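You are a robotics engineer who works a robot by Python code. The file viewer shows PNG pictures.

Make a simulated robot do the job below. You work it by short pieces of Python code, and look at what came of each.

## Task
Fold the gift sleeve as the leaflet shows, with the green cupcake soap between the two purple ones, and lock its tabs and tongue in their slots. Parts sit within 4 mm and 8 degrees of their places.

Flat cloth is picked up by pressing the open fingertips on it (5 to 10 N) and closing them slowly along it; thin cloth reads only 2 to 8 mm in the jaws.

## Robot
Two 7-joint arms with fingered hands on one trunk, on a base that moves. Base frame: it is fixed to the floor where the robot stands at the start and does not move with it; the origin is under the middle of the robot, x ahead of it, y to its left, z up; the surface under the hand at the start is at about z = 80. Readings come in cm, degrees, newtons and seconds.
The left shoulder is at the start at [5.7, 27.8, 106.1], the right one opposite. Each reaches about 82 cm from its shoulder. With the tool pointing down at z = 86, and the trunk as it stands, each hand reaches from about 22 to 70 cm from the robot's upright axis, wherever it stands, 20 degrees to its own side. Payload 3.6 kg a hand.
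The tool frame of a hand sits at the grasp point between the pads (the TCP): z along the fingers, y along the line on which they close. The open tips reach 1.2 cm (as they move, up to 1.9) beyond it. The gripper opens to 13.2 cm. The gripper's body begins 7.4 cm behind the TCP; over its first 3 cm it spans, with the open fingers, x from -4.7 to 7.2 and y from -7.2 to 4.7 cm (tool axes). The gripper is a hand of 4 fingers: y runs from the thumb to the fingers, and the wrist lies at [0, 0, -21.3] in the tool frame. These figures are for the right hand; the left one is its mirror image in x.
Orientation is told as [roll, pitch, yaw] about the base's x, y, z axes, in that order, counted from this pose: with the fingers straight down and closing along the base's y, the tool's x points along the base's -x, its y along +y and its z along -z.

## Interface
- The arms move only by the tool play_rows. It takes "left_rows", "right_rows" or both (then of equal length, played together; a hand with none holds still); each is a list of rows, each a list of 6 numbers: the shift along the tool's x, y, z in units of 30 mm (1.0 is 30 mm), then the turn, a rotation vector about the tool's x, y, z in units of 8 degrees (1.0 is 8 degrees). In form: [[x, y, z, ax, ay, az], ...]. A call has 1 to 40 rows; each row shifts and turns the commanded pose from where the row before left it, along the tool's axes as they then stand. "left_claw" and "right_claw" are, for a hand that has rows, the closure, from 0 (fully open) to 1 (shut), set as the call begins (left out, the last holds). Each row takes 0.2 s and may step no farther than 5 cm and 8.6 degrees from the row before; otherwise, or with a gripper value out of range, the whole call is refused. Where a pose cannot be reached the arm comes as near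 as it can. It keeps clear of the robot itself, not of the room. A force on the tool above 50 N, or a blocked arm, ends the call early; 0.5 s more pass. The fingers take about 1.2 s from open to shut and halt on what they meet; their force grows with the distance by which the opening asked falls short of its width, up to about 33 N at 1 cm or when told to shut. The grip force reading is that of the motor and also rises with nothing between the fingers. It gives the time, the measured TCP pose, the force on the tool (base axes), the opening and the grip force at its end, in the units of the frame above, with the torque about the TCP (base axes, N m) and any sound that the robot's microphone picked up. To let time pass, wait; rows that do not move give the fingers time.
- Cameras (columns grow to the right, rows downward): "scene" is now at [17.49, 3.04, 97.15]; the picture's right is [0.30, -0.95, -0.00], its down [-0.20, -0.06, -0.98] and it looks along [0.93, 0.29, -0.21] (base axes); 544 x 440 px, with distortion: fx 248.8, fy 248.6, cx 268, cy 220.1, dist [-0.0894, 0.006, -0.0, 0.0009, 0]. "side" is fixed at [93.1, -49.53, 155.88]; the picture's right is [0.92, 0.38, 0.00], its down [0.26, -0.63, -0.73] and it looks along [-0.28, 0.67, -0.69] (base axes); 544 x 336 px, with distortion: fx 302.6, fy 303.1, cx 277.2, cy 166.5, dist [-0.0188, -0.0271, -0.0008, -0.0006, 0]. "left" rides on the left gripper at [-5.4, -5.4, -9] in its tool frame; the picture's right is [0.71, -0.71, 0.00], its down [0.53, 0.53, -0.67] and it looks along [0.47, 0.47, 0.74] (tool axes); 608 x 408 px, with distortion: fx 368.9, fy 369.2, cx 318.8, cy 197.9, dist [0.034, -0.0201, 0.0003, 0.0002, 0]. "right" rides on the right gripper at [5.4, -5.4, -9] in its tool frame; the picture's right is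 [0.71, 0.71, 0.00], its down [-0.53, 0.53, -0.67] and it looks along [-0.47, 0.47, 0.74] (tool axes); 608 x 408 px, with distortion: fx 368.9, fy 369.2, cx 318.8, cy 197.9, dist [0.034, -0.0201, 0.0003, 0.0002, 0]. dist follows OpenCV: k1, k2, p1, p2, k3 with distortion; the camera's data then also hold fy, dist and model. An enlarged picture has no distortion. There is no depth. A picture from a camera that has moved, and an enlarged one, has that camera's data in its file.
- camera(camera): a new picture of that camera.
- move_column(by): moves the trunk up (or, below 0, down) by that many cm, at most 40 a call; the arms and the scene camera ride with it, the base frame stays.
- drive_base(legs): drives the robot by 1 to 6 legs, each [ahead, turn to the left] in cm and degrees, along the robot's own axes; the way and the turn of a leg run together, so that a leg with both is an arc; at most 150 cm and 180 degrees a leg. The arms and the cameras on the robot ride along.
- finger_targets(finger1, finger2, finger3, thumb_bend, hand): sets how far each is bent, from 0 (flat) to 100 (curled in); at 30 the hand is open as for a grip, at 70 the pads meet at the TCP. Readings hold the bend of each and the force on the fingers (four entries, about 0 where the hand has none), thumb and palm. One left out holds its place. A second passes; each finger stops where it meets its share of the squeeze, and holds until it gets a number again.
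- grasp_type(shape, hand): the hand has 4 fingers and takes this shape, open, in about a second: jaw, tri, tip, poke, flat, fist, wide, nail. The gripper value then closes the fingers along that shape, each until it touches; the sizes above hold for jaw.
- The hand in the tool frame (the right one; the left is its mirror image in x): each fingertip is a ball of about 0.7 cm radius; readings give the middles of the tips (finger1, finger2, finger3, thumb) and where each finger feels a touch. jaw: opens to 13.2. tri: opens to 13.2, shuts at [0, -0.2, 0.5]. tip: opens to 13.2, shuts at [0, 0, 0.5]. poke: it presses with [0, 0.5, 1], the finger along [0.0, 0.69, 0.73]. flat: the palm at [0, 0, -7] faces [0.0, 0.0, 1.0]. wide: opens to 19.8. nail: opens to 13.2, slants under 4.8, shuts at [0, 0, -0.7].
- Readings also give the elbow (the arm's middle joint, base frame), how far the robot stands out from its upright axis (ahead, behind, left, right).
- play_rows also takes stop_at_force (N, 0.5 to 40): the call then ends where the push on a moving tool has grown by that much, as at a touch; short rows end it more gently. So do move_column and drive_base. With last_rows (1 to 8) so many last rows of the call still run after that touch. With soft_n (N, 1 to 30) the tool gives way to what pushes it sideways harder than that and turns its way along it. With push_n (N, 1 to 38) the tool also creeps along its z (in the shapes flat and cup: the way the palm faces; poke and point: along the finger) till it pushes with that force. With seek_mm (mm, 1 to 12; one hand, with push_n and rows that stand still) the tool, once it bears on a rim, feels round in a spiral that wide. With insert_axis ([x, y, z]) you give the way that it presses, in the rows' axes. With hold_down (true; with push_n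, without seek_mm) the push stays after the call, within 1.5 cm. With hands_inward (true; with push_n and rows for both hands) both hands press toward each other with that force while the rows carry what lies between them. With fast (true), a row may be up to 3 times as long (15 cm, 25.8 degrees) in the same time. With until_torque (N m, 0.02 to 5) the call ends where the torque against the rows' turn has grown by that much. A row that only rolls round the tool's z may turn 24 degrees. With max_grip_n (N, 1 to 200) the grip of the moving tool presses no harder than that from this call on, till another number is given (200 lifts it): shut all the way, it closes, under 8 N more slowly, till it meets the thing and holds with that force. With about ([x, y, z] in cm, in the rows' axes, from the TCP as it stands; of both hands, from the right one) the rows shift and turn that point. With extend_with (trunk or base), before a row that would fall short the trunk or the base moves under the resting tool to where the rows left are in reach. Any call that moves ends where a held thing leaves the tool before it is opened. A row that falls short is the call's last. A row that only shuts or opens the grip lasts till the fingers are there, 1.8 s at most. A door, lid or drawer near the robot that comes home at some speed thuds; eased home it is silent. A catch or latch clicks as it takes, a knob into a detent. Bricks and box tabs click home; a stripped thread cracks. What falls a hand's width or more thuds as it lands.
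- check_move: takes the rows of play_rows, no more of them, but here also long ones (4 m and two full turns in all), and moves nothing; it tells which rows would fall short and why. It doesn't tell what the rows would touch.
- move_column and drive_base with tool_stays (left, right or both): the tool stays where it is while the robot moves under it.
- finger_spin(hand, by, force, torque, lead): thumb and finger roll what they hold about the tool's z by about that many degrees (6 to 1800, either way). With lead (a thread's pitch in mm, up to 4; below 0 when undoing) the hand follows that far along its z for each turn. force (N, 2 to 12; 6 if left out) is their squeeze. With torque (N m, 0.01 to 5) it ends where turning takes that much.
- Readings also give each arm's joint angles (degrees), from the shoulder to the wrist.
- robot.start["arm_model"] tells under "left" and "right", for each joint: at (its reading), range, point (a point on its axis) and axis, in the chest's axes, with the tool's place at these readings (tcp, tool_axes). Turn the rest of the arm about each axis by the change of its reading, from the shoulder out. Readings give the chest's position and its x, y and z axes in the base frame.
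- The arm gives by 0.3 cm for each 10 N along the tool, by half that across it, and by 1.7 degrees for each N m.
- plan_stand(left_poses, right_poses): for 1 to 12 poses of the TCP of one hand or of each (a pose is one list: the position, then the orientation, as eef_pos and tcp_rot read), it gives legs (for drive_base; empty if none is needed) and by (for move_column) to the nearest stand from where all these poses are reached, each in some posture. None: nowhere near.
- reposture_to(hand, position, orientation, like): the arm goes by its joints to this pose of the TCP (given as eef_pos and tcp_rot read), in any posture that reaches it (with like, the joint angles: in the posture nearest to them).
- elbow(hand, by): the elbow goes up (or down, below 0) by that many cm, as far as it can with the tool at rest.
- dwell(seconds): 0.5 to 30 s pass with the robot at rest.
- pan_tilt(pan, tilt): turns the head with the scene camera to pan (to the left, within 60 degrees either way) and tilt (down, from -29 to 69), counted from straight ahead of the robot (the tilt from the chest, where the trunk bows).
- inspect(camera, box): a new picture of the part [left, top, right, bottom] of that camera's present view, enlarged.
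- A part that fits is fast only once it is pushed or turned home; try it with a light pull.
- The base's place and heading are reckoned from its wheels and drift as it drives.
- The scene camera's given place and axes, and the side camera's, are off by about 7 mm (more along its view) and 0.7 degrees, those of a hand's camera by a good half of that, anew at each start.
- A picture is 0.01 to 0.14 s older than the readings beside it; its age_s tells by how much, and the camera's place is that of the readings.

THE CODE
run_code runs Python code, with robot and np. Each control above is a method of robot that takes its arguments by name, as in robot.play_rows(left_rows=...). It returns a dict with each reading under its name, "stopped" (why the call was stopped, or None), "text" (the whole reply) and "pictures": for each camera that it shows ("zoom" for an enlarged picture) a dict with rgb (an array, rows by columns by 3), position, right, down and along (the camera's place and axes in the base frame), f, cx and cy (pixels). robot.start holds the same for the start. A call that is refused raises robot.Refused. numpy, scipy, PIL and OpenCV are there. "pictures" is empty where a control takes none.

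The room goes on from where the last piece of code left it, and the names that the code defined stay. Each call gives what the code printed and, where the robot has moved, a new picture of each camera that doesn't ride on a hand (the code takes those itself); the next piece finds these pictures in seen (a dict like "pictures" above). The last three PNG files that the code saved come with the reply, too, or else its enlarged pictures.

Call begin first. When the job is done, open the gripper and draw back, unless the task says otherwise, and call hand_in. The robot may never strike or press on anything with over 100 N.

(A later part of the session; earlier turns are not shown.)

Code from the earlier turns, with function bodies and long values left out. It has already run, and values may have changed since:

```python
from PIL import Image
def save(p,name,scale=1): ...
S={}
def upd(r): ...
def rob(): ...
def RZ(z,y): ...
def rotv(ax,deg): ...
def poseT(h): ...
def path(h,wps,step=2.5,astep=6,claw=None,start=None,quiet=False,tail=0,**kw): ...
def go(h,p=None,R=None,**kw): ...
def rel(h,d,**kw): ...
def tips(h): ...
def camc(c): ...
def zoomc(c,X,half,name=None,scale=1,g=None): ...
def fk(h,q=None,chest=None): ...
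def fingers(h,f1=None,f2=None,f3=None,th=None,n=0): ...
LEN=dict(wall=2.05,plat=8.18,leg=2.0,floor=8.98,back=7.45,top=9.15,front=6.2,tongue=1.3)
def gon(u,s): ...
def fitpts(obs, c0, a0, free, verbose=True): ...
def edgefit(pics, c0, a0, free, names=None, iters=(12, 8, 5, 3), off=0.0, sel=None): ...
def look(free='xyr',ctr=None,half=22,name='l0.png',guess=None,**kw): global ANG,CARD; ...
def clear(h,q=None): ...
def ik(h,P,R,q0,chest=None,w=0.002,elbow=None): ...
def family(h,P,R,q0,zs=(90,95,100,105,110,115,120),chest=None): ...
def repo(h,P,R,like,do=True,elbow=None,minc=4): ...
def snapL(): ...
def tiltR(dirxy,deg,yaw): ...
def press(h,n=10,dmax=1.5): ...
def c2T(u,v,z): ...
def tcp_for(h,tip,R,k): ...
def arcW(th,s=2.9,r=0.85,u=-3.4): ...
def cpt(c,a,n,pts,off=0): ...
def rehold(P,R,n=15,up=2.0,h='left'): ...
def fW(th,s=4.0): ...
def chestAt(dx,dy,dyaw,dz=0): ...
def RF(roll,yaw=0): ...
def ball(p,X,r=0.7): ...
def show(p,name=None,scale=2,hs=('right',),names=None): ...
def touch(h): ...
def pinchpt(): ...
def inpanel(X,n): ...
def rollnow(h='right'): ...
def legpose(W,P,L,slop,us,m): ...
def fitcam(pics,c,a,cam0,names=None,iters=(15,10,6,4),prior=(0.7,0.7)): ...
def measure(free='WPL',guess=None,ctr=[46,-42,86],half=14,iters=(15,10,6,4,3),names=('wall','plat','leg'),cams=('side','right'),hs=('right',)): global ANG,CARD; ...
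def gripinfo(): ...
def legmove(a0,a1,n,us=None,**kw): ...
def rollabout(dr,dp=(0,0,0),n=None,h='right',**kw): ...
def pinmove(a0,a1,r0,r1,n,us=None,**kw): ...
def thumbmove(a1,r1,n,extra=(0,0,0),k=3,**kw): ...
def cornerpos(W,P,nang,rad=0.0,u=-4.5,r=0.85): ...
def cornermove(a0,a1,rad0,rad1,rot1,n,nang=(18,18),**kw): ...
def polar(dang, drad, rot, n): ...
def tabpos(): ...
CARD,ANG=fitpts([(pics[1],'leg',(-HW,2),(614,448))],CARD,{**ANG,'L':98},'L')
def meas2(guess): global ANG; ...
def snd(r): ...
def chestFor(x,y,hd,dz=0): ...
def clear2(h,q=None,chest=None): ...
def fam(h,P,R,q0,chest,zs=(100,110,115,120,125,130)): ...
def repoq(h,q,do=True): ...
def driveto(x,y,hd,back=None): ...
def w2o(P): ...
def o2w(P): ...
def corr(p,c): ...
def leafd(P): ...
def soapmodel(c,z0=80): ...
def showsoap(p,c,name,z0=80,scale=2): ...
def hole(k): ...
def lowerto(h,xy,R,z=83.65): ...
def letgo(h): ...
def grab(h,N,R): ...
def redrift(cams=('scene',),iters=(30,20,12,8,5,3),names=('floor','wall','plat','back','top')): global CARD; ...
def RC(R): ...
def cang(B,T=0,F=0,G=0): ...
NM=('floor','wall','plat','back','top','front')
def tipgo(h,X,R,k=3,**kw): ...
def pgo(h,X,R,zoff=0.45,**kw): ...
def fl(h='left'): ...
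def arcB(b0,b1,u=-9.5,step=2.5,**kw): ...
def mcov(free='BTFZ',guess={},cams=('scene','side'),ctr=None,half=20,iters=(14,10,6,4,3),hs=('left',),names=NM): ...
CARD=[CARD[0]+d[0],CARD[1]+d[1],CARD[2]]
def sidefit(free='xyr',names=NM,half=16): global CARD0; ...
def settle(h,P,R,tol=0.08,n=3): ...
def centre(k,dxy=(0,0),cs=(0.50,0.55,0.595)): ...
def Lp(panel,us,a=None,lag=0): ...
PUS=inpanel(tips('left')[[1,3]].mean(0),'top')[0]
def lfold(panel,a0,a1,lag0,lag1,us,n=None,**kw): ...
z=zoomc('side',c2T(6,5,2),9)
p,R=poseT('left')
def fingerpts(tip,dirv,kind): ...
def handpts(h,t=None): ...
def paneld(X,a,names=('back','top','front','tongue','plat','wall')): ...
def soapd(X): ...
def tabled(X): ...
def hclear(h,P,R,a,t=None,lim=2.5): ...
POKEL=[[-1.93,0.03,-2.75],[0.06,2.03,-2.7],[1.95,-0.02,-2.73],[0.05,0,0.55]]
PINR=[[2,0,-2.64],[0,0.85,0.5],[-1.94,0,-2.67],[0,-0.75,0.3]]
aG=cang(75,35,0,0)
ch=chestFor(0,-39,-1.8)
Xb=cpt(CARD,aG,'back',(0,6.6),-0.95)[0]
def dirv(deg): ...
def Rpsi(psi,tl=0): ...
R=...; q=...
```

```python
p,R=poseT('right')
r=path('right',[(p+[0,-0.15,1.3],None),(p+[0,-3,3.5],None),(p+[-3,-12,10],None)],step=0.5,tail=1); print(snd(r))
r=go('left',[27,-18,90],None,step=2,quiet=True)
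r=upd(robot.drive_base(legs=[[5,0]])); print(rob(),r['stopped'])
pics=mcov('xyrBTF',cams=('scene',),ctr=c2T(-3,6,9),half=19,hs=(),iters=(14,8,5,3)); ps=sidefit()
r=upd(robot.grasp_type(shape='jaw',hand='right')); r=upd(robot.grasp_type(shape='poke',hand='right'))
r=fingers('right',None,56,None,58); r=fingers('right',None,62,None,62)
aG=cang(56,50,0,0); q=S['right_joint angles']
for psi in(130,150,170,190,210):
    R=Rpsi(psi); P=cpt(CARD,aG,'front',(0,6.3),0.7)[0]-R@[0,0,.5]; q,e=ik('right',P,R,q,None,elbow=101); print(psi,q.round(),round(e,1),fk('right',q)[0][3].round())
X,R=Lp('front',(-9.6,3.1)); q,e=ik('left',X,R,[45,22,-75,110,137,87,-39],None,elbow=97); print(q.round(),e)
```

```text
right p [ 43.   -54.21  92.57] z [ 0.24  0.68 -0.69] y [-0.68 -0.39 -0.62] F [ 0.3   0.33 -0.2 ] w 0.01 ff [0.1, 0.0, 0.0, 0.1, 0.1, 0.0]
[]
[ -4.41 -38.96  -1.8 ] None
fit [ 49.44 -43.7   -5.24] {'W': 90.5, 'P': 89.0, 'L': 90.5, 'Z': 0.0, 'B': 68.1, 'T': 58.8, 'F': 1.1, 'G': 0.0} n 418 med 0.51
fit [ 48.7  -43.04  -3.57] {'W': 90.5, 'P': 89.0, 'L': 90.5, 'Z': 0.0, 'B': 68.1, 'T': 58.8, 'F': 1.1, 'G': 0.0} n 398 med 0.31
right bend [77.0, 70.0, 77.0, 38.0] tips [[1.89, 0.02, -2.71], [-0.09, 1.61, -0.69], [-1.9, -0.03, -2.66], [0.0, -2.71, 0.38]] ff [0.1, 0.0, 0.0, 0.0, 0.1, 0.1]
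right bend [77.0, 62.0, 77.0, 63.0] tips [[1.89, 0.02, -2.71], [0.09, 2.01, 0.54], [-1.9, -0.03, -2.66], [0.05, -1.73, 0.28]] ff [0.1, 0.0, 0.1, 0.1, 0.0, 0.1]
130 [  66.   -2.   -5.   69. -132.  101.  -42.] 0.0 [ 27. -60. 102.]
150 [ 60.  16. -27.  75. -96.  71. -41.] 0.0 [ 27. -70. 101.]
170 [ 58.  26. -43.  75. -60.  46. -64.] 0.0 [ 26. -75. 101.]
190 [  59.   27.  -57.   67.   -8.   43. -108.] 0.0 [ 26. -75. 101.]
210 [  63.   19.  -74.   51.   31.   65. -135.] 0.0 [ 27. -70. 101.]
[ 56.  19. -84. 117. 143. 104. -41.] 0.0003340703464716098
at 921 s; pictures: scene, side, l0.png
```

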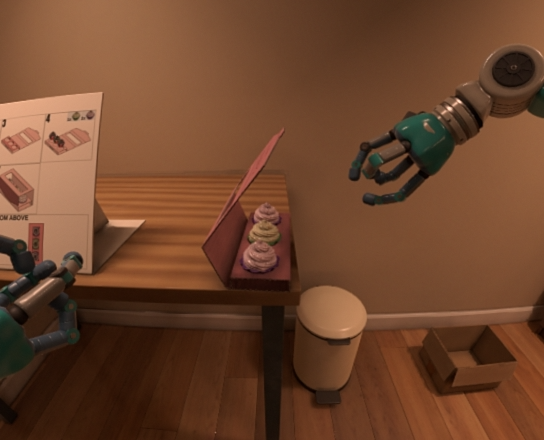

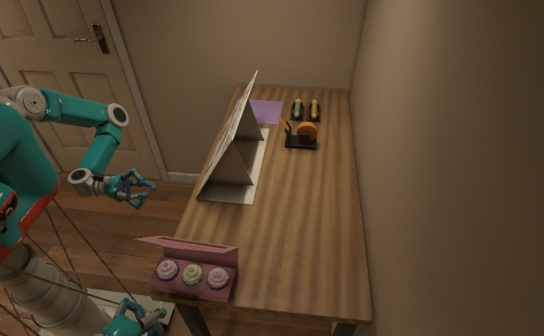

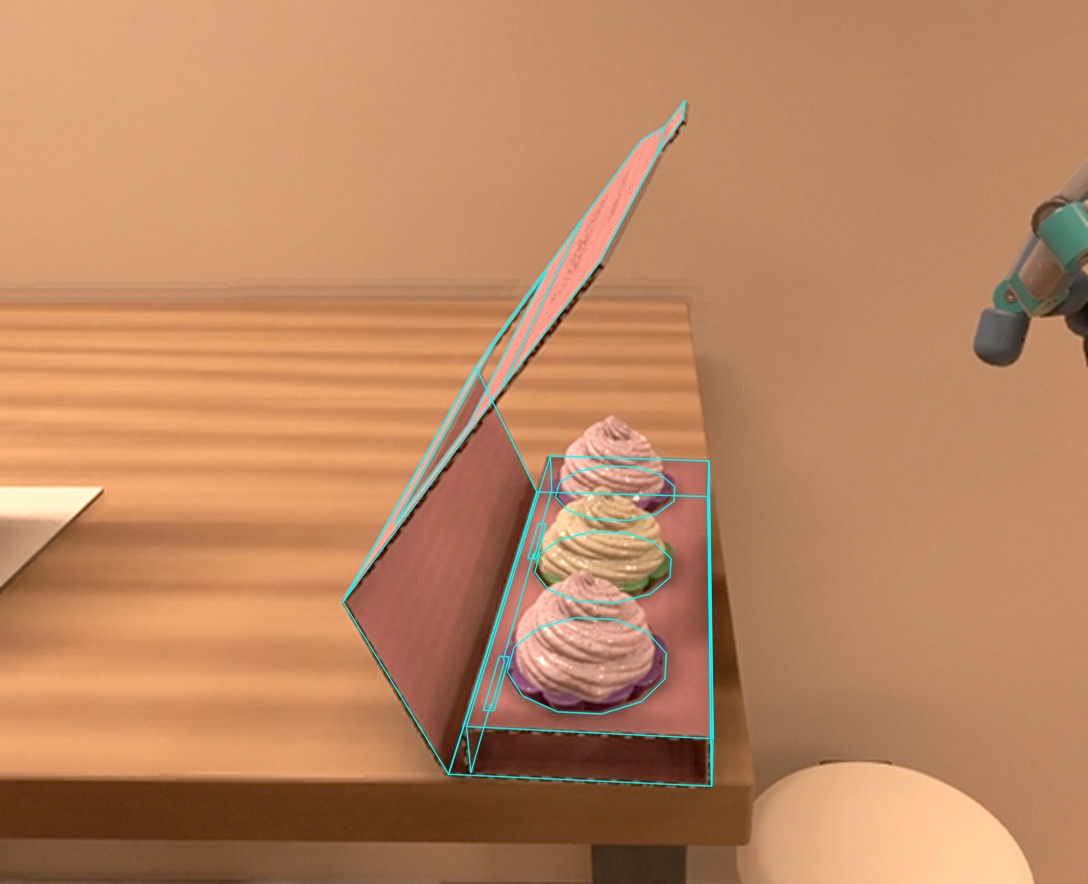

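```python
X,R=Lp('front',(-14.5,3.1)); r=pgo('left',X,R,step=2.5,astep=7,quiet=True); print(r['stopped'],S['left_joint angles'])
X,R=Lp('front',(-9.35,3.1)); r=go('left',X-R@[0,0.3,0.4],R,step=0.7,tail=2,stop_at_force=2,quiet=True); print(r['stopped'],inpanel(tips('left')[[1,3]],'front').round(2),S['left_finger forces'])
r=fingers('left',None,68,None,68); r=fingers('left',None,82,None,78)
t=np.array(S['left_fingertips']); PM=(t[1]+t[3])/2; PUS=inpanel(tips('left')[[1,3]].mean(0),'front')[0]; print(PM,PUS,fl())
r=lfold('front',dict(B=68,T=58.8,F=1),dict(B=58,T=52,F=0),0,-2,PUS[:2])
pics=mcov('xyrBTF',cams=('side',),ctr=c2T(-2,8,12),half=19,hs=('left',),iters=(12,8,5,3),names=NM+('tongue',)); show(zoomc('scene',cpt(CARD,ANG,'front',(0,6))[0],10),'l1.png',hs=('left',)); print(inpanel(tips('left')[[1,3]],'front').round(2))
```

```text
None [35.7, 13.8, -76.4, 123.7, 125.0, 97.1, -59.3]
None [[-9.1   3.19 -1.72]
 [-9.31  3.18  2.02]] [0.1, 0.1, 0.0, 0.0, 0.0, 0.1]
left bend [77.0, 68.0, 76.0, 70.0] tips [[-2.0, 0.07, -2.73], [0.07, 1.07, 0.6], [1.86, -0.04, -2.78], [-0.02, -0.8, 0.28]] ff [0.1, 0.0, 0.0, 0.0, 0.0, 0.0]
left bend [77.0, 69.0, 76.0, 76.0] tips [[-2.0, 0.07, -2.73], [0.03, 0.92, 0.44], [1.86, -0.04, -2.78], [0.02, -0.11, 0.26]] ff [0.0, 13.6, 0.0, 0.0, 13.7, 0.0]
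[0.03 0.41 0.35] [-9.44  2.97 -0.02] [ 0.31  0.07 -0.26]
None FL [0.44 0.21 0.24] tq [ 0.03 -0.04  0.03] [0.1, 13.7, 0.0, 0.1, 13.8, 0.0] FR [ 0.01  0.06 -0.18] [] [32.8, 19.8, -64.7, 124.4, 130.9, 85.7, -40.5]
fit [ 49.31 -43.68  -5.75] {'W': 90.5, 'P': 89.0, 'L': 90.5, 'Z': 0.0, 'B': 62.0, 'T': 46.9, 'F': 0.1, 'G': 0.0} n 378 med 0.53
[[-9.31  2.68 -0.61]
 [-9.61  2.65  0.28]]
at 931 s; pictures: scene, side, l0.png, l1.png
```

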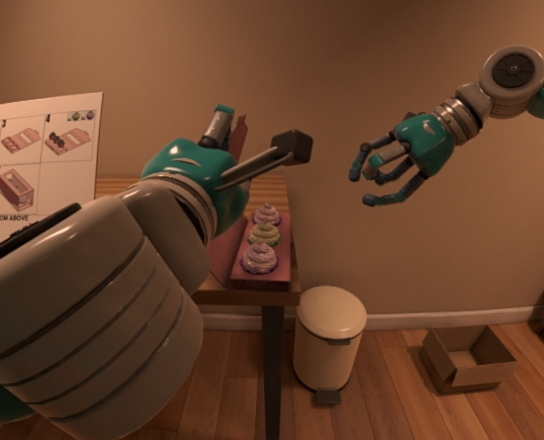

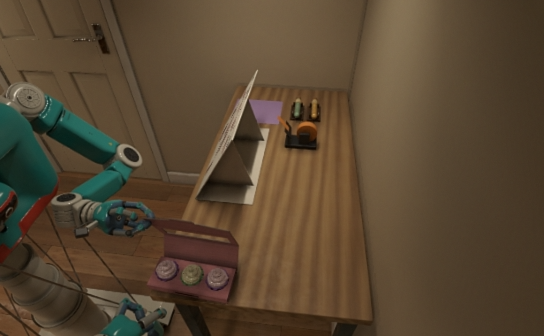

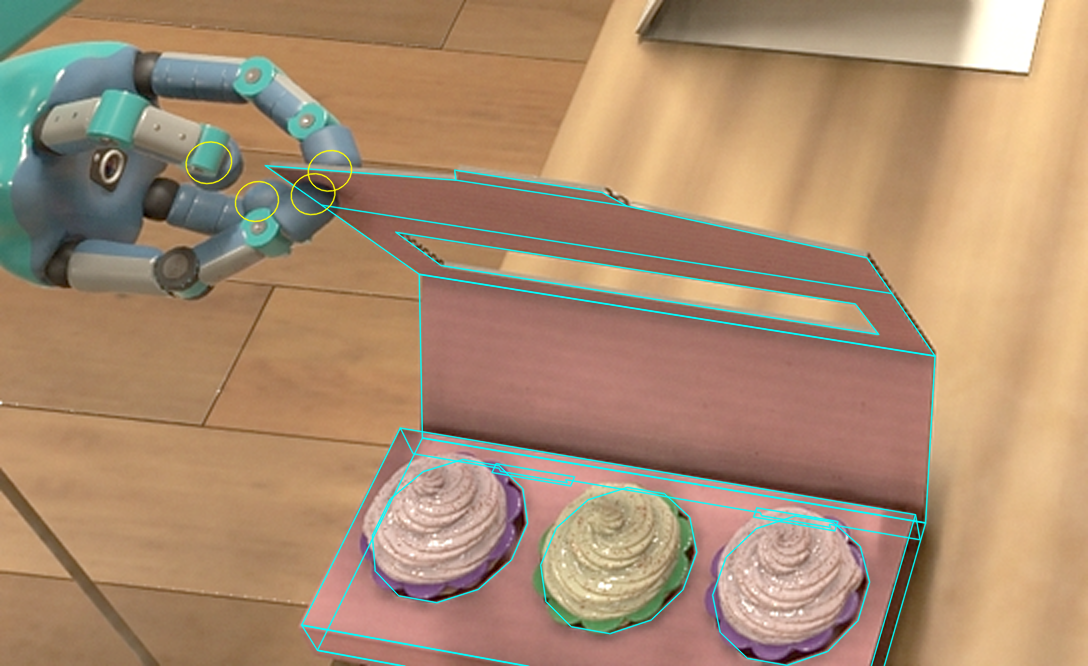

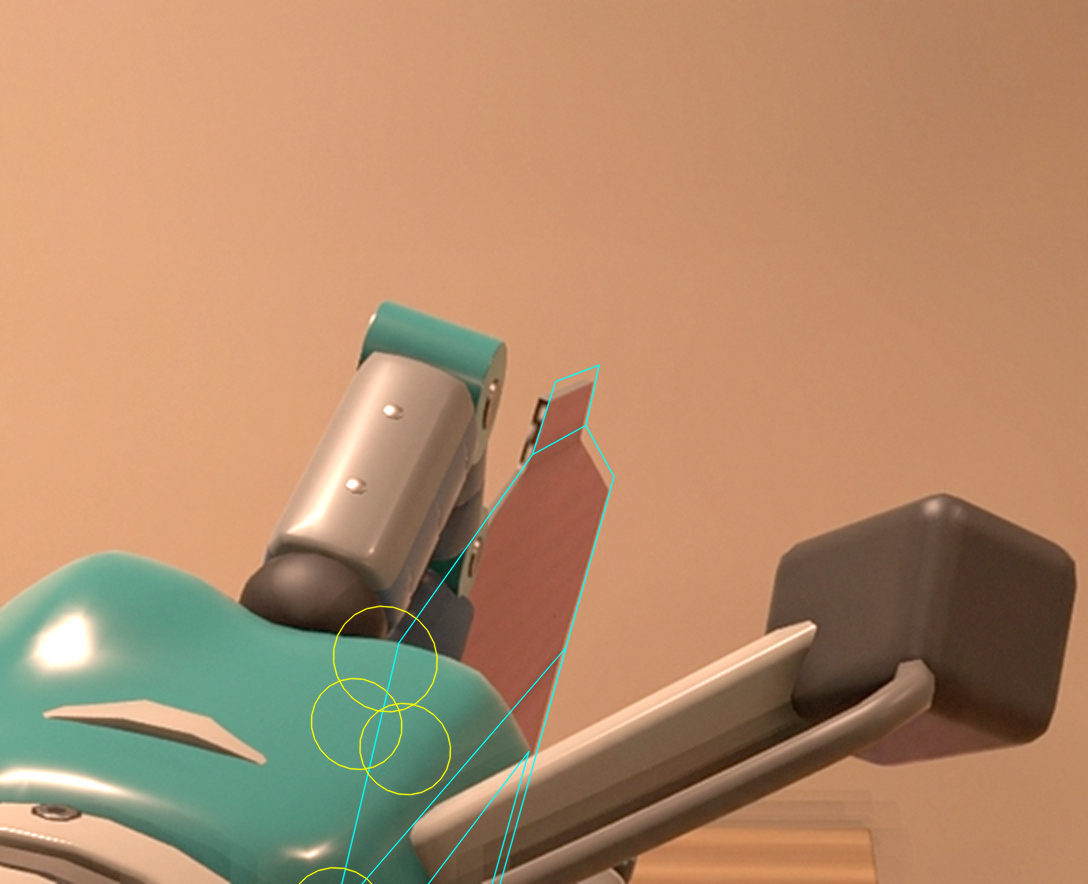

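```python
ANG.update(B=59,T=51,F=0,G=0)
def theta(): return ANG['B']+ANG['T']+ANG['F']
def ff(s,n,u=0): return cpt(CARD,ANG,'front',(u,LEN['front']+s),n)[0]
def infl(X): return inpanel(X,'front')-[0,LEN['front'],0]
R=Rpsi(theta()+25); P=ff(0.4,0,-0.3)-R[:,2]*4.0
r=go('right',P+[0,-8,2],R,step=2.5,astep=7,quiet=True); print(r['stopped'],S['right_joint angles'])
r=go('right',P,R,step=1.5,quiet=True,tail=2); print(r['stopped'],S['right_joint angles'],poseT('right')[0]-P)
def mflap(free='BTF',guess={},cams=('scene','right','side'),iters=(16,10,6,4,3),names=('front','tongue'),half=7,hs=('right',),sel=lambda n,q:(n=='tongue' or q[0]>-6)):
    global CARD,ANG
    ANG.update(guess); X=ff(-0.5,0)
    pics=[zoomc(c,X,half if c!='side' else 12) if c in('scene','side') else camc(c) for c in cams]
    if free: CARD,ANG=edgefit(pics,CARD,ANG,free,names=names,iters=iters,sel=sel)
    for i,p in enumerate(pics): show(p,f'l{i}.png',hs=hs,names=('front','tongue','top'))
    return pics
pics=mflap('BTFxr',names=('front','tongue','top')); print(infl(tips('left')[[1,3]]).round(2),infl(tips('right')[[1,3]]).round(2))
```

```text
None [76.8, 44.3, -50.1, 81.5, -71.4, 70.1, -37.2]
None [79.9, 34.3, -54.4, 78.1, -76.8, 64.6, -31.7] [0.08 0.06 0.07]
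fit [ 49.48 -43.68  -5.32] {'W': 90.5, 'P': 89.0, 'L': 90.5, 'Z': 0.0, 'B': 59.2, 'T': 51.7, 'F': -2.8, 'G': 0.0} n 225 med 0.73
[[-9.42 -3.48 -0.68]
 [-9.73 -3.52  0.2 ]] [[-0.29  2.62  3.35]
 [-0.31  4.53  0.13]]
at 934 s; pictures: scene, side, l0.png, l1.png, l2.png
```

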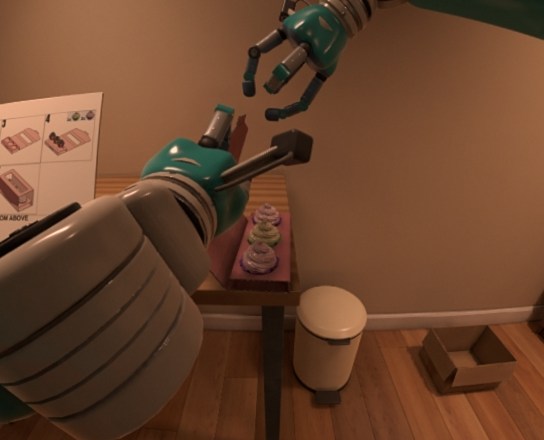

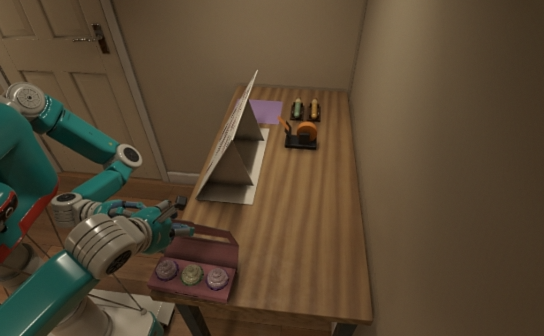

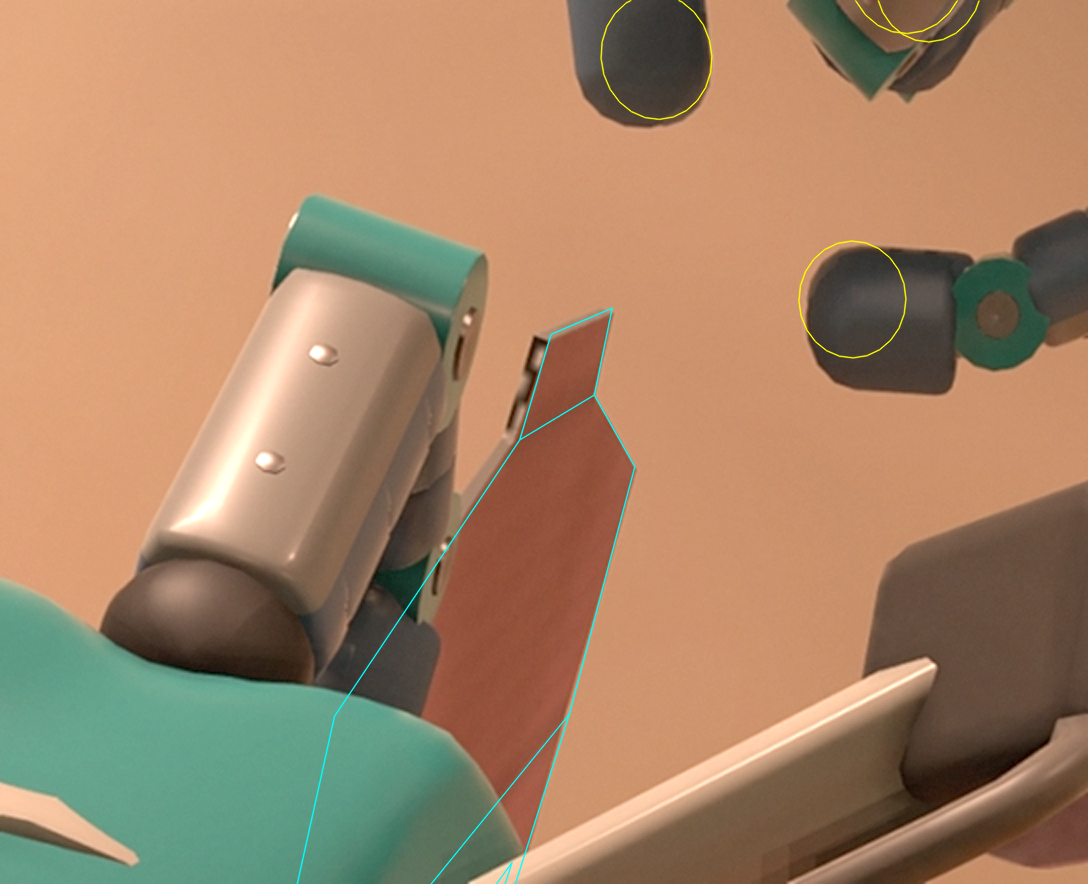

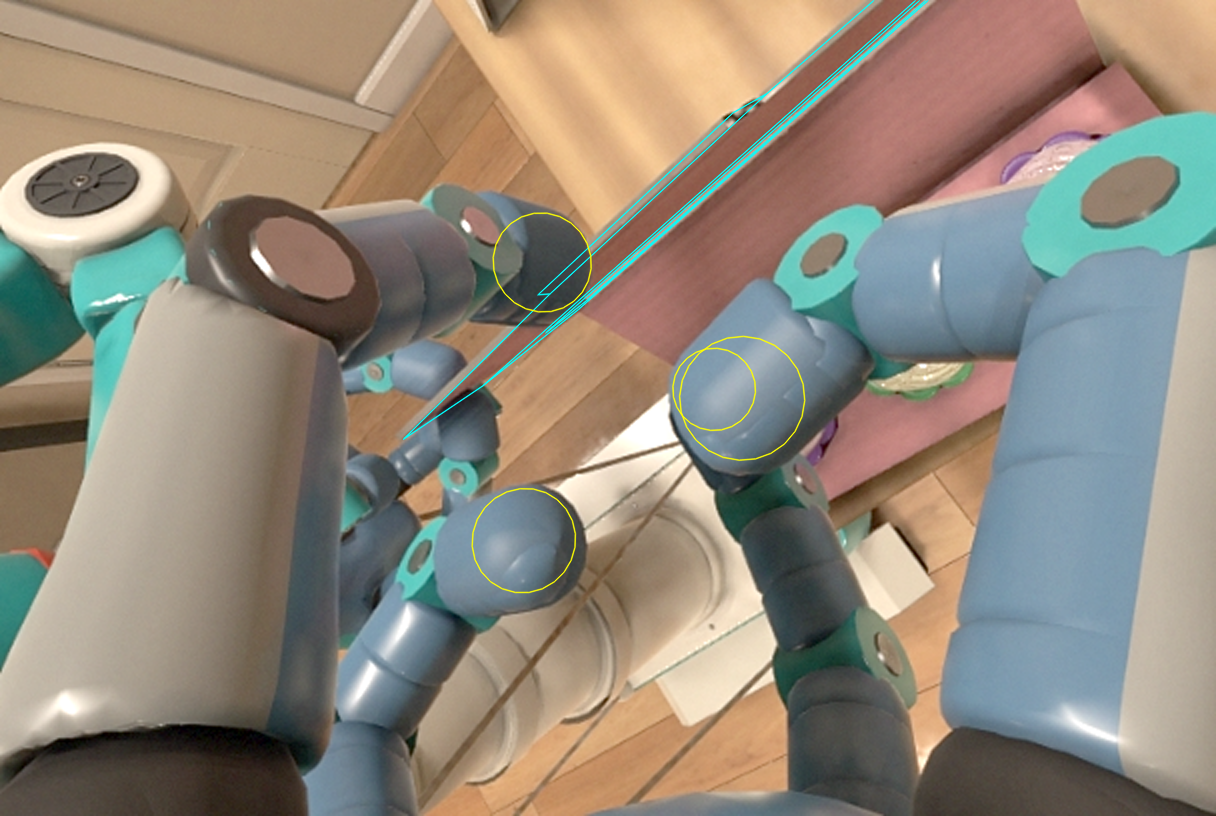

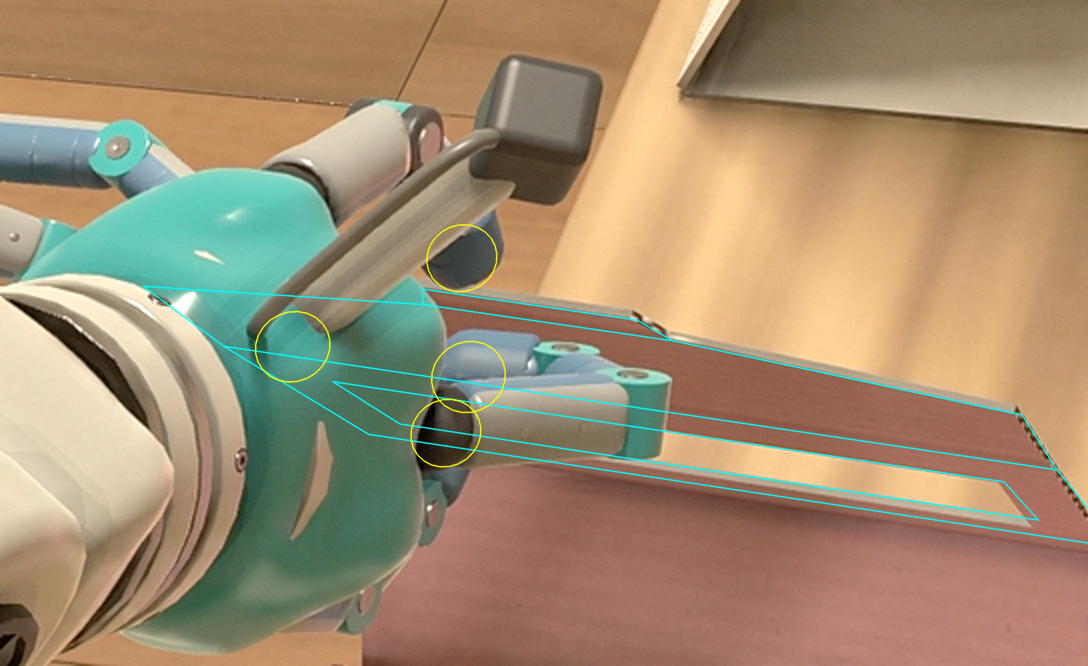

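```python
N0=-0.1; U0=-0.3
def balls(t=None):
    t=np.array(S['right_fingertips'] if t is None else t); return t[1]+[0,0.2,0.1],t[3]+[0,-0.2,0.1]
def ABpose(A,B,At=None,Bt=None,anchor='B'):
    if At is None: At,Bt=balls()
    al=np.degrees(np.arctan2(A[1]-B[1],A[0]-B[0]))%360   # direction B->A in the flap frame
    be=np.degrees(np.arctan2(At[2]-Bt[2],At[1]-Bt[1]))
    psi=theta()+al-90-be; R=Rpsi(psi)
    if anchor=='B': P=ff(B[0],B[1]+N0,U0)-R@(Bt*[0,1,1])
    else: P=ff((A[0]+B[0])/2,(A[1]+B[1])/2+N0,U0)-R@((At+Bt)/2*[0,1,1])
    return P,R,psi
def ABplan(G,d,sB=0.85,Rr=0.82):
    g=np.radians(G); B=sB*np.array([np.cos(g),np.sin(g)])+Rr*np.array([np.sin(g),-np.cos(g)])
    A=np.array([B[0]-np.sqrt(max(d*d-(Rr-B[1])**2,0)),Rr]); return A,B
A,B=ABplan(0,2.05); P,R,psi=ABpose(A,B,anchor='M'); print(A,B,psi-theta())
r=path('right',[(P+dirv(theta())*2.2,R),(P,R)],step=0.5,tail=2,stop_at_force=2,quiet=True); print(r['stopped'],infl(tips('right')[[1,3]]).round(2),S['right_finger forces'])
r=fingers('right',None,67,None,67); r=fingers('right',None,69,None,69)
At,Bt=balls(); print(np.linalg.norm((At-Bt)[1:]),infl(tips('right')[[1,3]]).round(2))
pics=mflap('',cams=('scene','right'),half=5)
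```

```text
[-0.38  0.82] [ 0.85 -0.82] 33.2763314579788
None [[-0.39 -1.01  1.51]
 [-0.41  1.28 -1.46]] [0.0, 0.1, 0.2, 0.1, 0.0, 0.0]
right bend [77.0, 67.0, 77.0, 70.0] tips [[1.89, 0.02, -2.71], [-0.02, 1.19, 0.54], [-1.9, -0.03, -2.66], [-0.02, -1.04, 0.34]] ff [0.0, 0.1, 0.0, 0.0, 0.0, 0.1]
right bend [77.0, 69.0, 77.0, 67.0] tips [[1.89, 0.02, -2.71], [-0.03, 0.79, 0.65], [-1.9, -0.03, -2.66], [-0.02, -0.41, -0.03]] ff [0.0, 6.5, 0.1, 0.0, 4.8, 0.0]
1.7385051049680584 [[-0.51 -0.44  0.46]
 [-0.49  0.79 -0.17]]
at 939 s; pictures: scene, side, l0.png, l1.png
```

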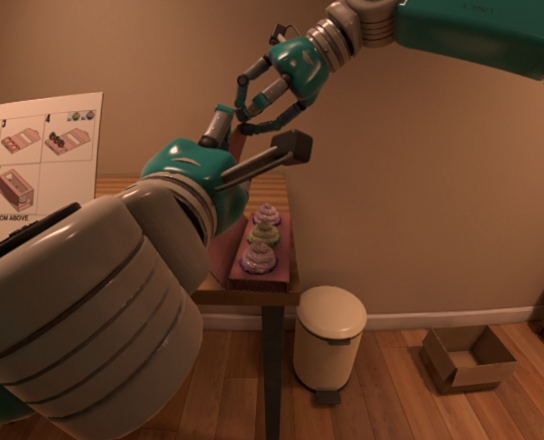

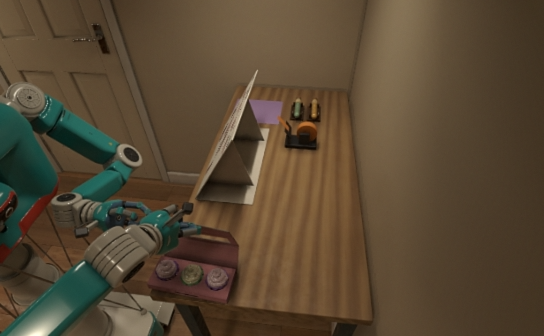

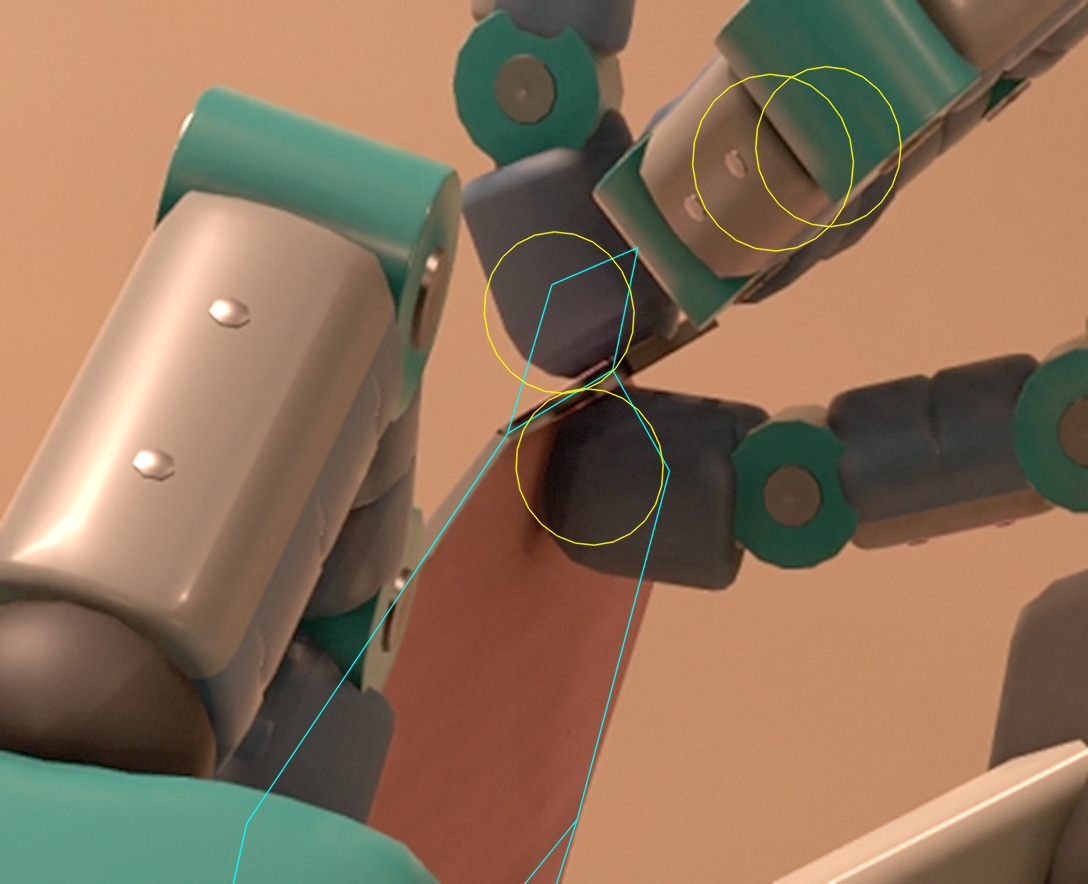

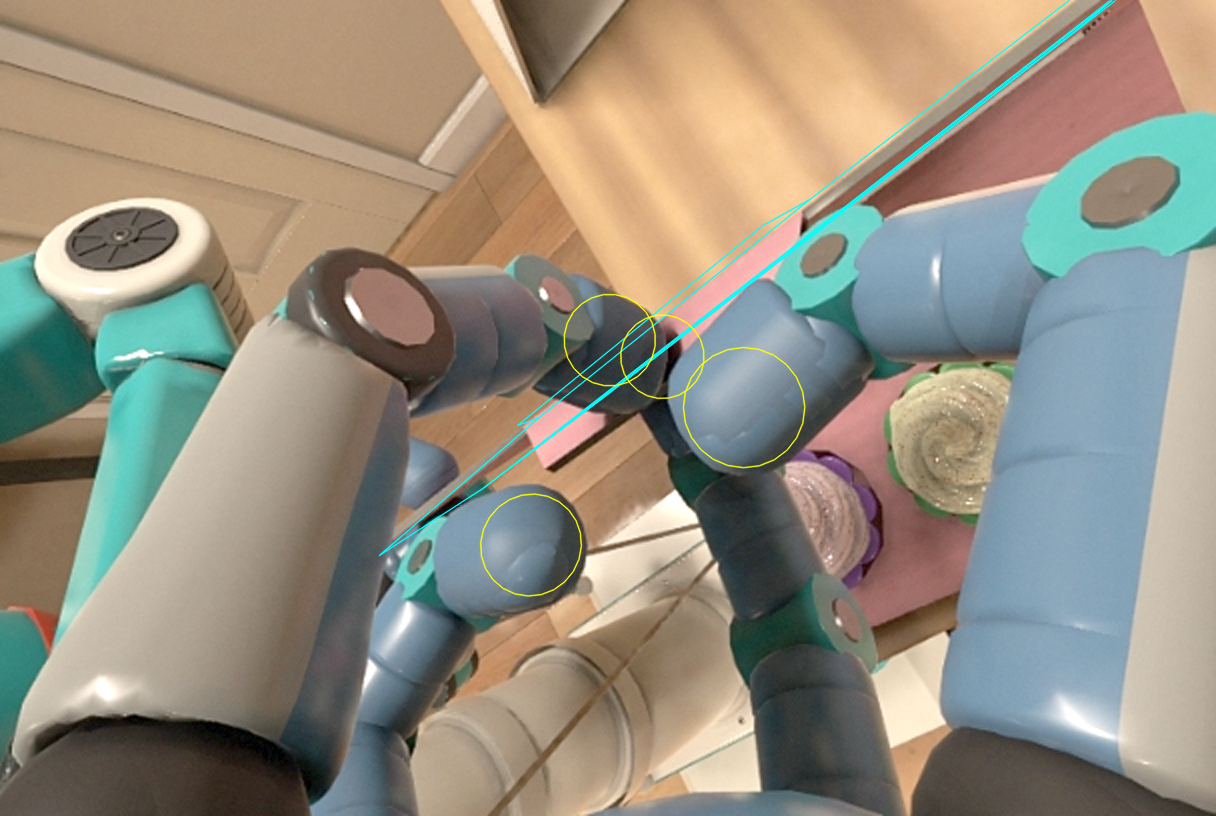

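```python
def ABplan(G,d,sB=0.85,Rr=0.82,nA=0.68):
    g=np.radians(G); B=sB*np.array([np.cos(g),np.sin(g)])+Rr*np.array([np.sin(g),-np.cos(g)])
    A=np.array([B[0]-np.sqrt(max(d*d-(nA-B[1])**2,0)),nA]); return A,B
def gfold(g0,g1,sB=(0.85,0.85),nA=(0.68,0.68),**kw):
    At,Bt=balls(); d=np.linalg.norm((At-Bt)[1:]); wps=[]
    for k in np.linspace(0,1,int(abs(g1-g0)/4)+2):
        A,B=ABplan(g0+(g1-g0)*k,d,sB[0]+(sB[1]-sB[0])*k,nA=nA[0]+(nA[1]-nA[0])*k); P,R,psi=ABpose(A,B,At,Bt); wps.append((P,R))
    r=path('right',wps,step=0.2,astep=4,tail=3,quiet=True,**kw); ANG['G']=g1
    print(r['stopped'],'d',round(d,2),'psi',round(psi-theta()),'A',A.round(2),'B',B.round(2),'FR',fl('right'),S['right_finger forces'],'FL',fl(),infl(tips('right')[[1,3]]).round(2).tolist(),S['right_joint angles']); return r
r=fingers('right',None,66.5,None,None)
r=gfold(48,70,sB=(0.6,0.8)); pics=mflap('',cams=('scene',),half=5); save(np.array(Image.open('l0.png')),'a.png')
r=gfold(70,92,sB=(0.8,0.85)); pics=mflap('',cams=('scene','right'),half=5)
```

```text
right bend [77.0, 66.0, 77.0, 70.0] tips [[1.89, 0.02, -2.71], [0.01, 1.14, 0.66], [-1.9, -0.03, -2.66], [0.01, -0.27, -0.12]] ff [0.1, 3.6, 0.1, 0.1, 3.3, 0.0]
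stopped in row 9 (right hand): the held thing left the tool; the commanded pose is now the measured one d 1.97 psi 61 A [-0.92  0.68] B [1.04 0.47] FR [ 0.04 -0.22  0.63] [0.0, 2.3, 0.0, 0.1, 2.4, 0.0] FL [ 0.27  0.06 -0.85] [[-0.32, -0.35, 0.61], [-0.43, 0.87, 0.08]] [59.8, 27.9, -41.9, 77.9, -67.8, 49.2, -54.3]
stopped in row 11 (right hand): the held thing left the tool; the commanded pose is now the measured one d 1.73 psi 89 A [-0.93  0.68] B [0.79 0.88] FR [ 0.04 -0.22  0.63] [0.0, 0.7, 0.1, 0.0, 2.3, 0.0] FL [ 0.27  0.06 -0.85] [[-0.08, -0.85, 0.49], [-0.03, 0.75, 1.15]] [45.1, 12.6, -24.2, 67.2, -50.9, 55.4, -86.9]
at 947 s; pictures: scene, side, a.png, l0.png, l1.png
```

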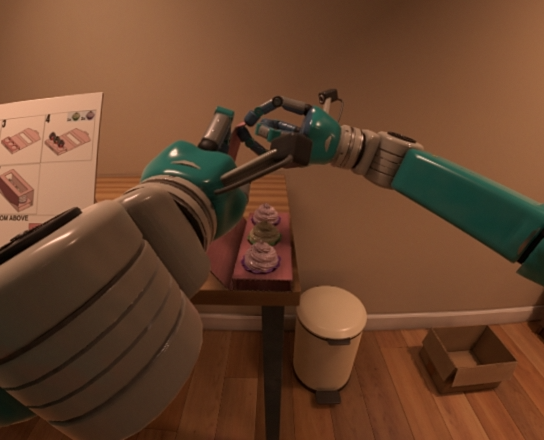

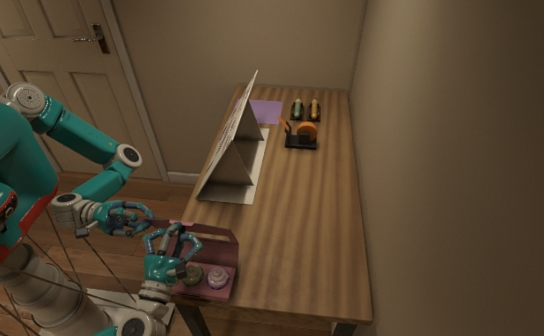

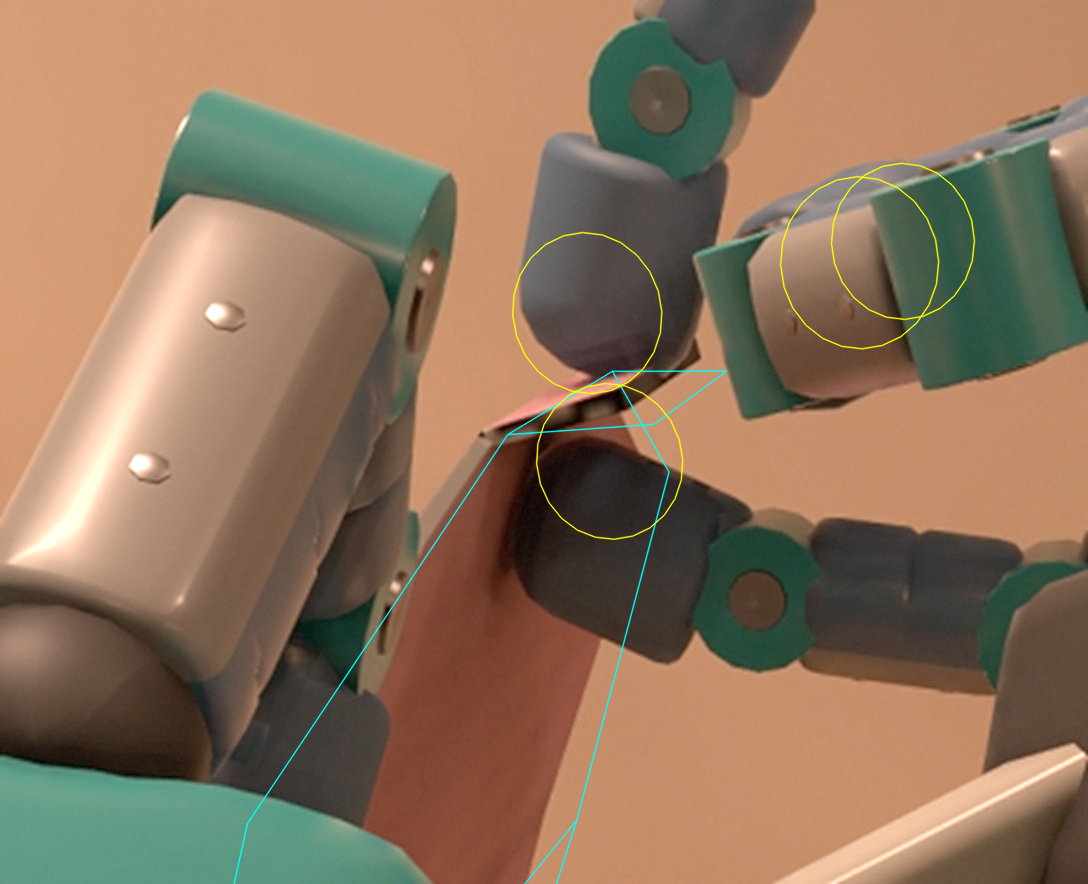

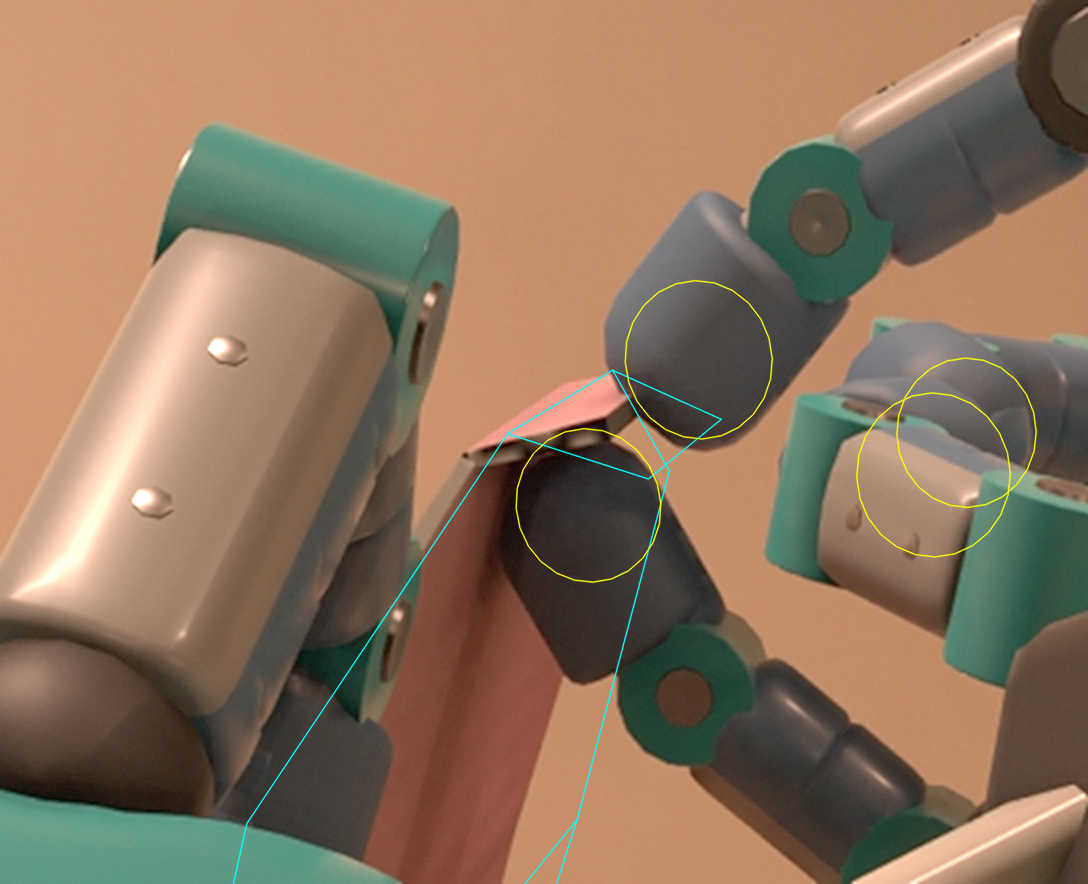

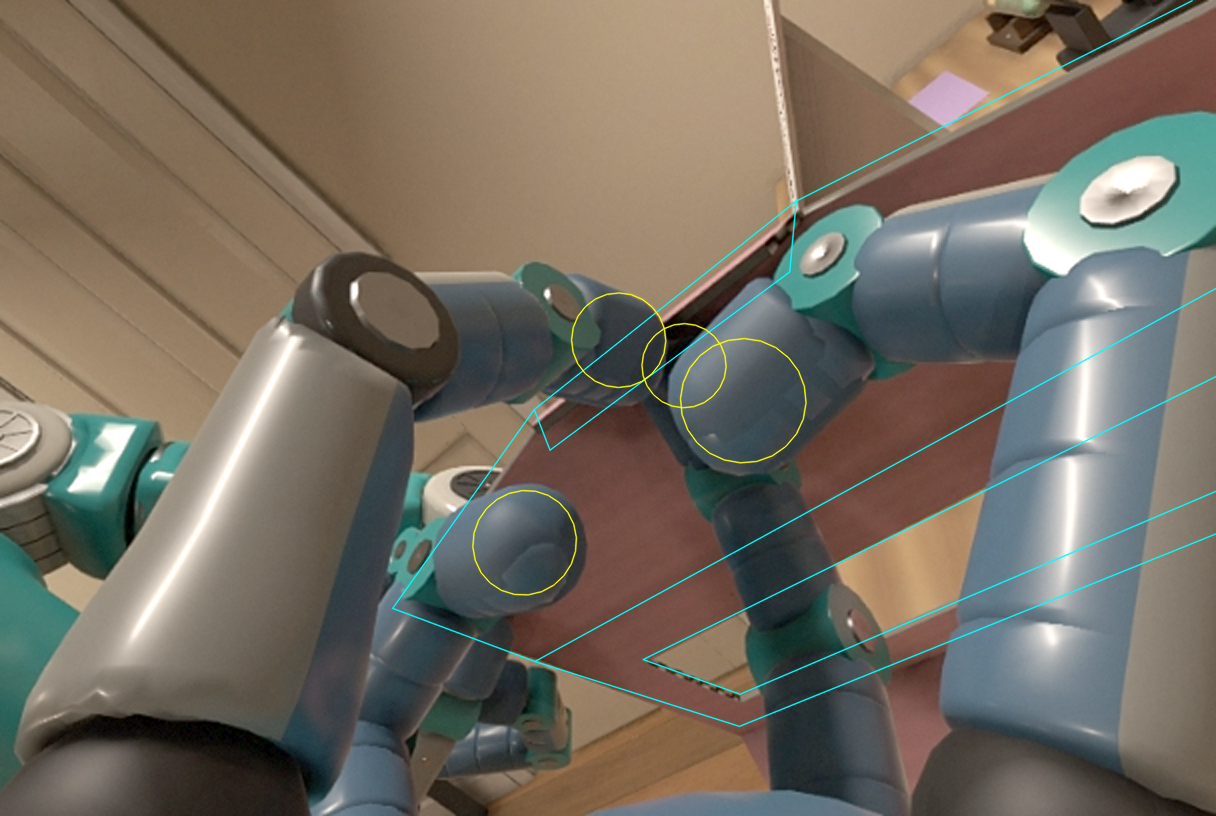

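```python
r=fingers('right',None,58,None,62)
p,R=poseT('right'); r=go('right',p+dirv(theta()+60)*5,Rpsi(theta()+55),step=1,quiet=True,tail=1)
r=rel('right',dirv(theta()+50)*3,step=1.5,quiet=True)
r=upd(robot.grasp_type(shape='jaw',hand='right')); r=upd(robot.grasp_type(shape='poke',hand='right'))
pics=mflap('BTFG',guess=dict(G=38),names=('front','tongue','top'),half=5); print(infl(tips('left')[[1,3]]).round(2),S['left_finger forces'],S['right_fingertips'])
```

```text
right bend [77.0, 57.0, 77.0, 63.0] tips [[1.89, 0.02, -2.71], [-0.04, 2.74, 0.51], [-1.9, -0.03, -2.66], [-0.06, -1.58, 0.05]] ff [0.1, 0.0, 0.0, 0.0, 0.0, 0.0]
fit [ 49.48 -43.68  -5.32] {'W': 90.5, 'P': 89.0, 'L': 90.5, 'Z': 0.0, 'B': 57.2, 'T': 51.7, 'F': -0.4, 'G': 34.2} n 247 med 1.0
[[-9.44 -3.4  -0.36]
 [-9.81 -3.54  0.57]] [0.0, 13.9, 0.0, 0.1, 14.1, 0.1] [[1.73, 0.02, -2.36], [-0.04, 1.79, -2.6], [-1.83, 0.07, -2.62], [0.01, 0.22, 0.56]]
at 953 s; pictures: scene, side, l0.png, l1.png, l2.png
```

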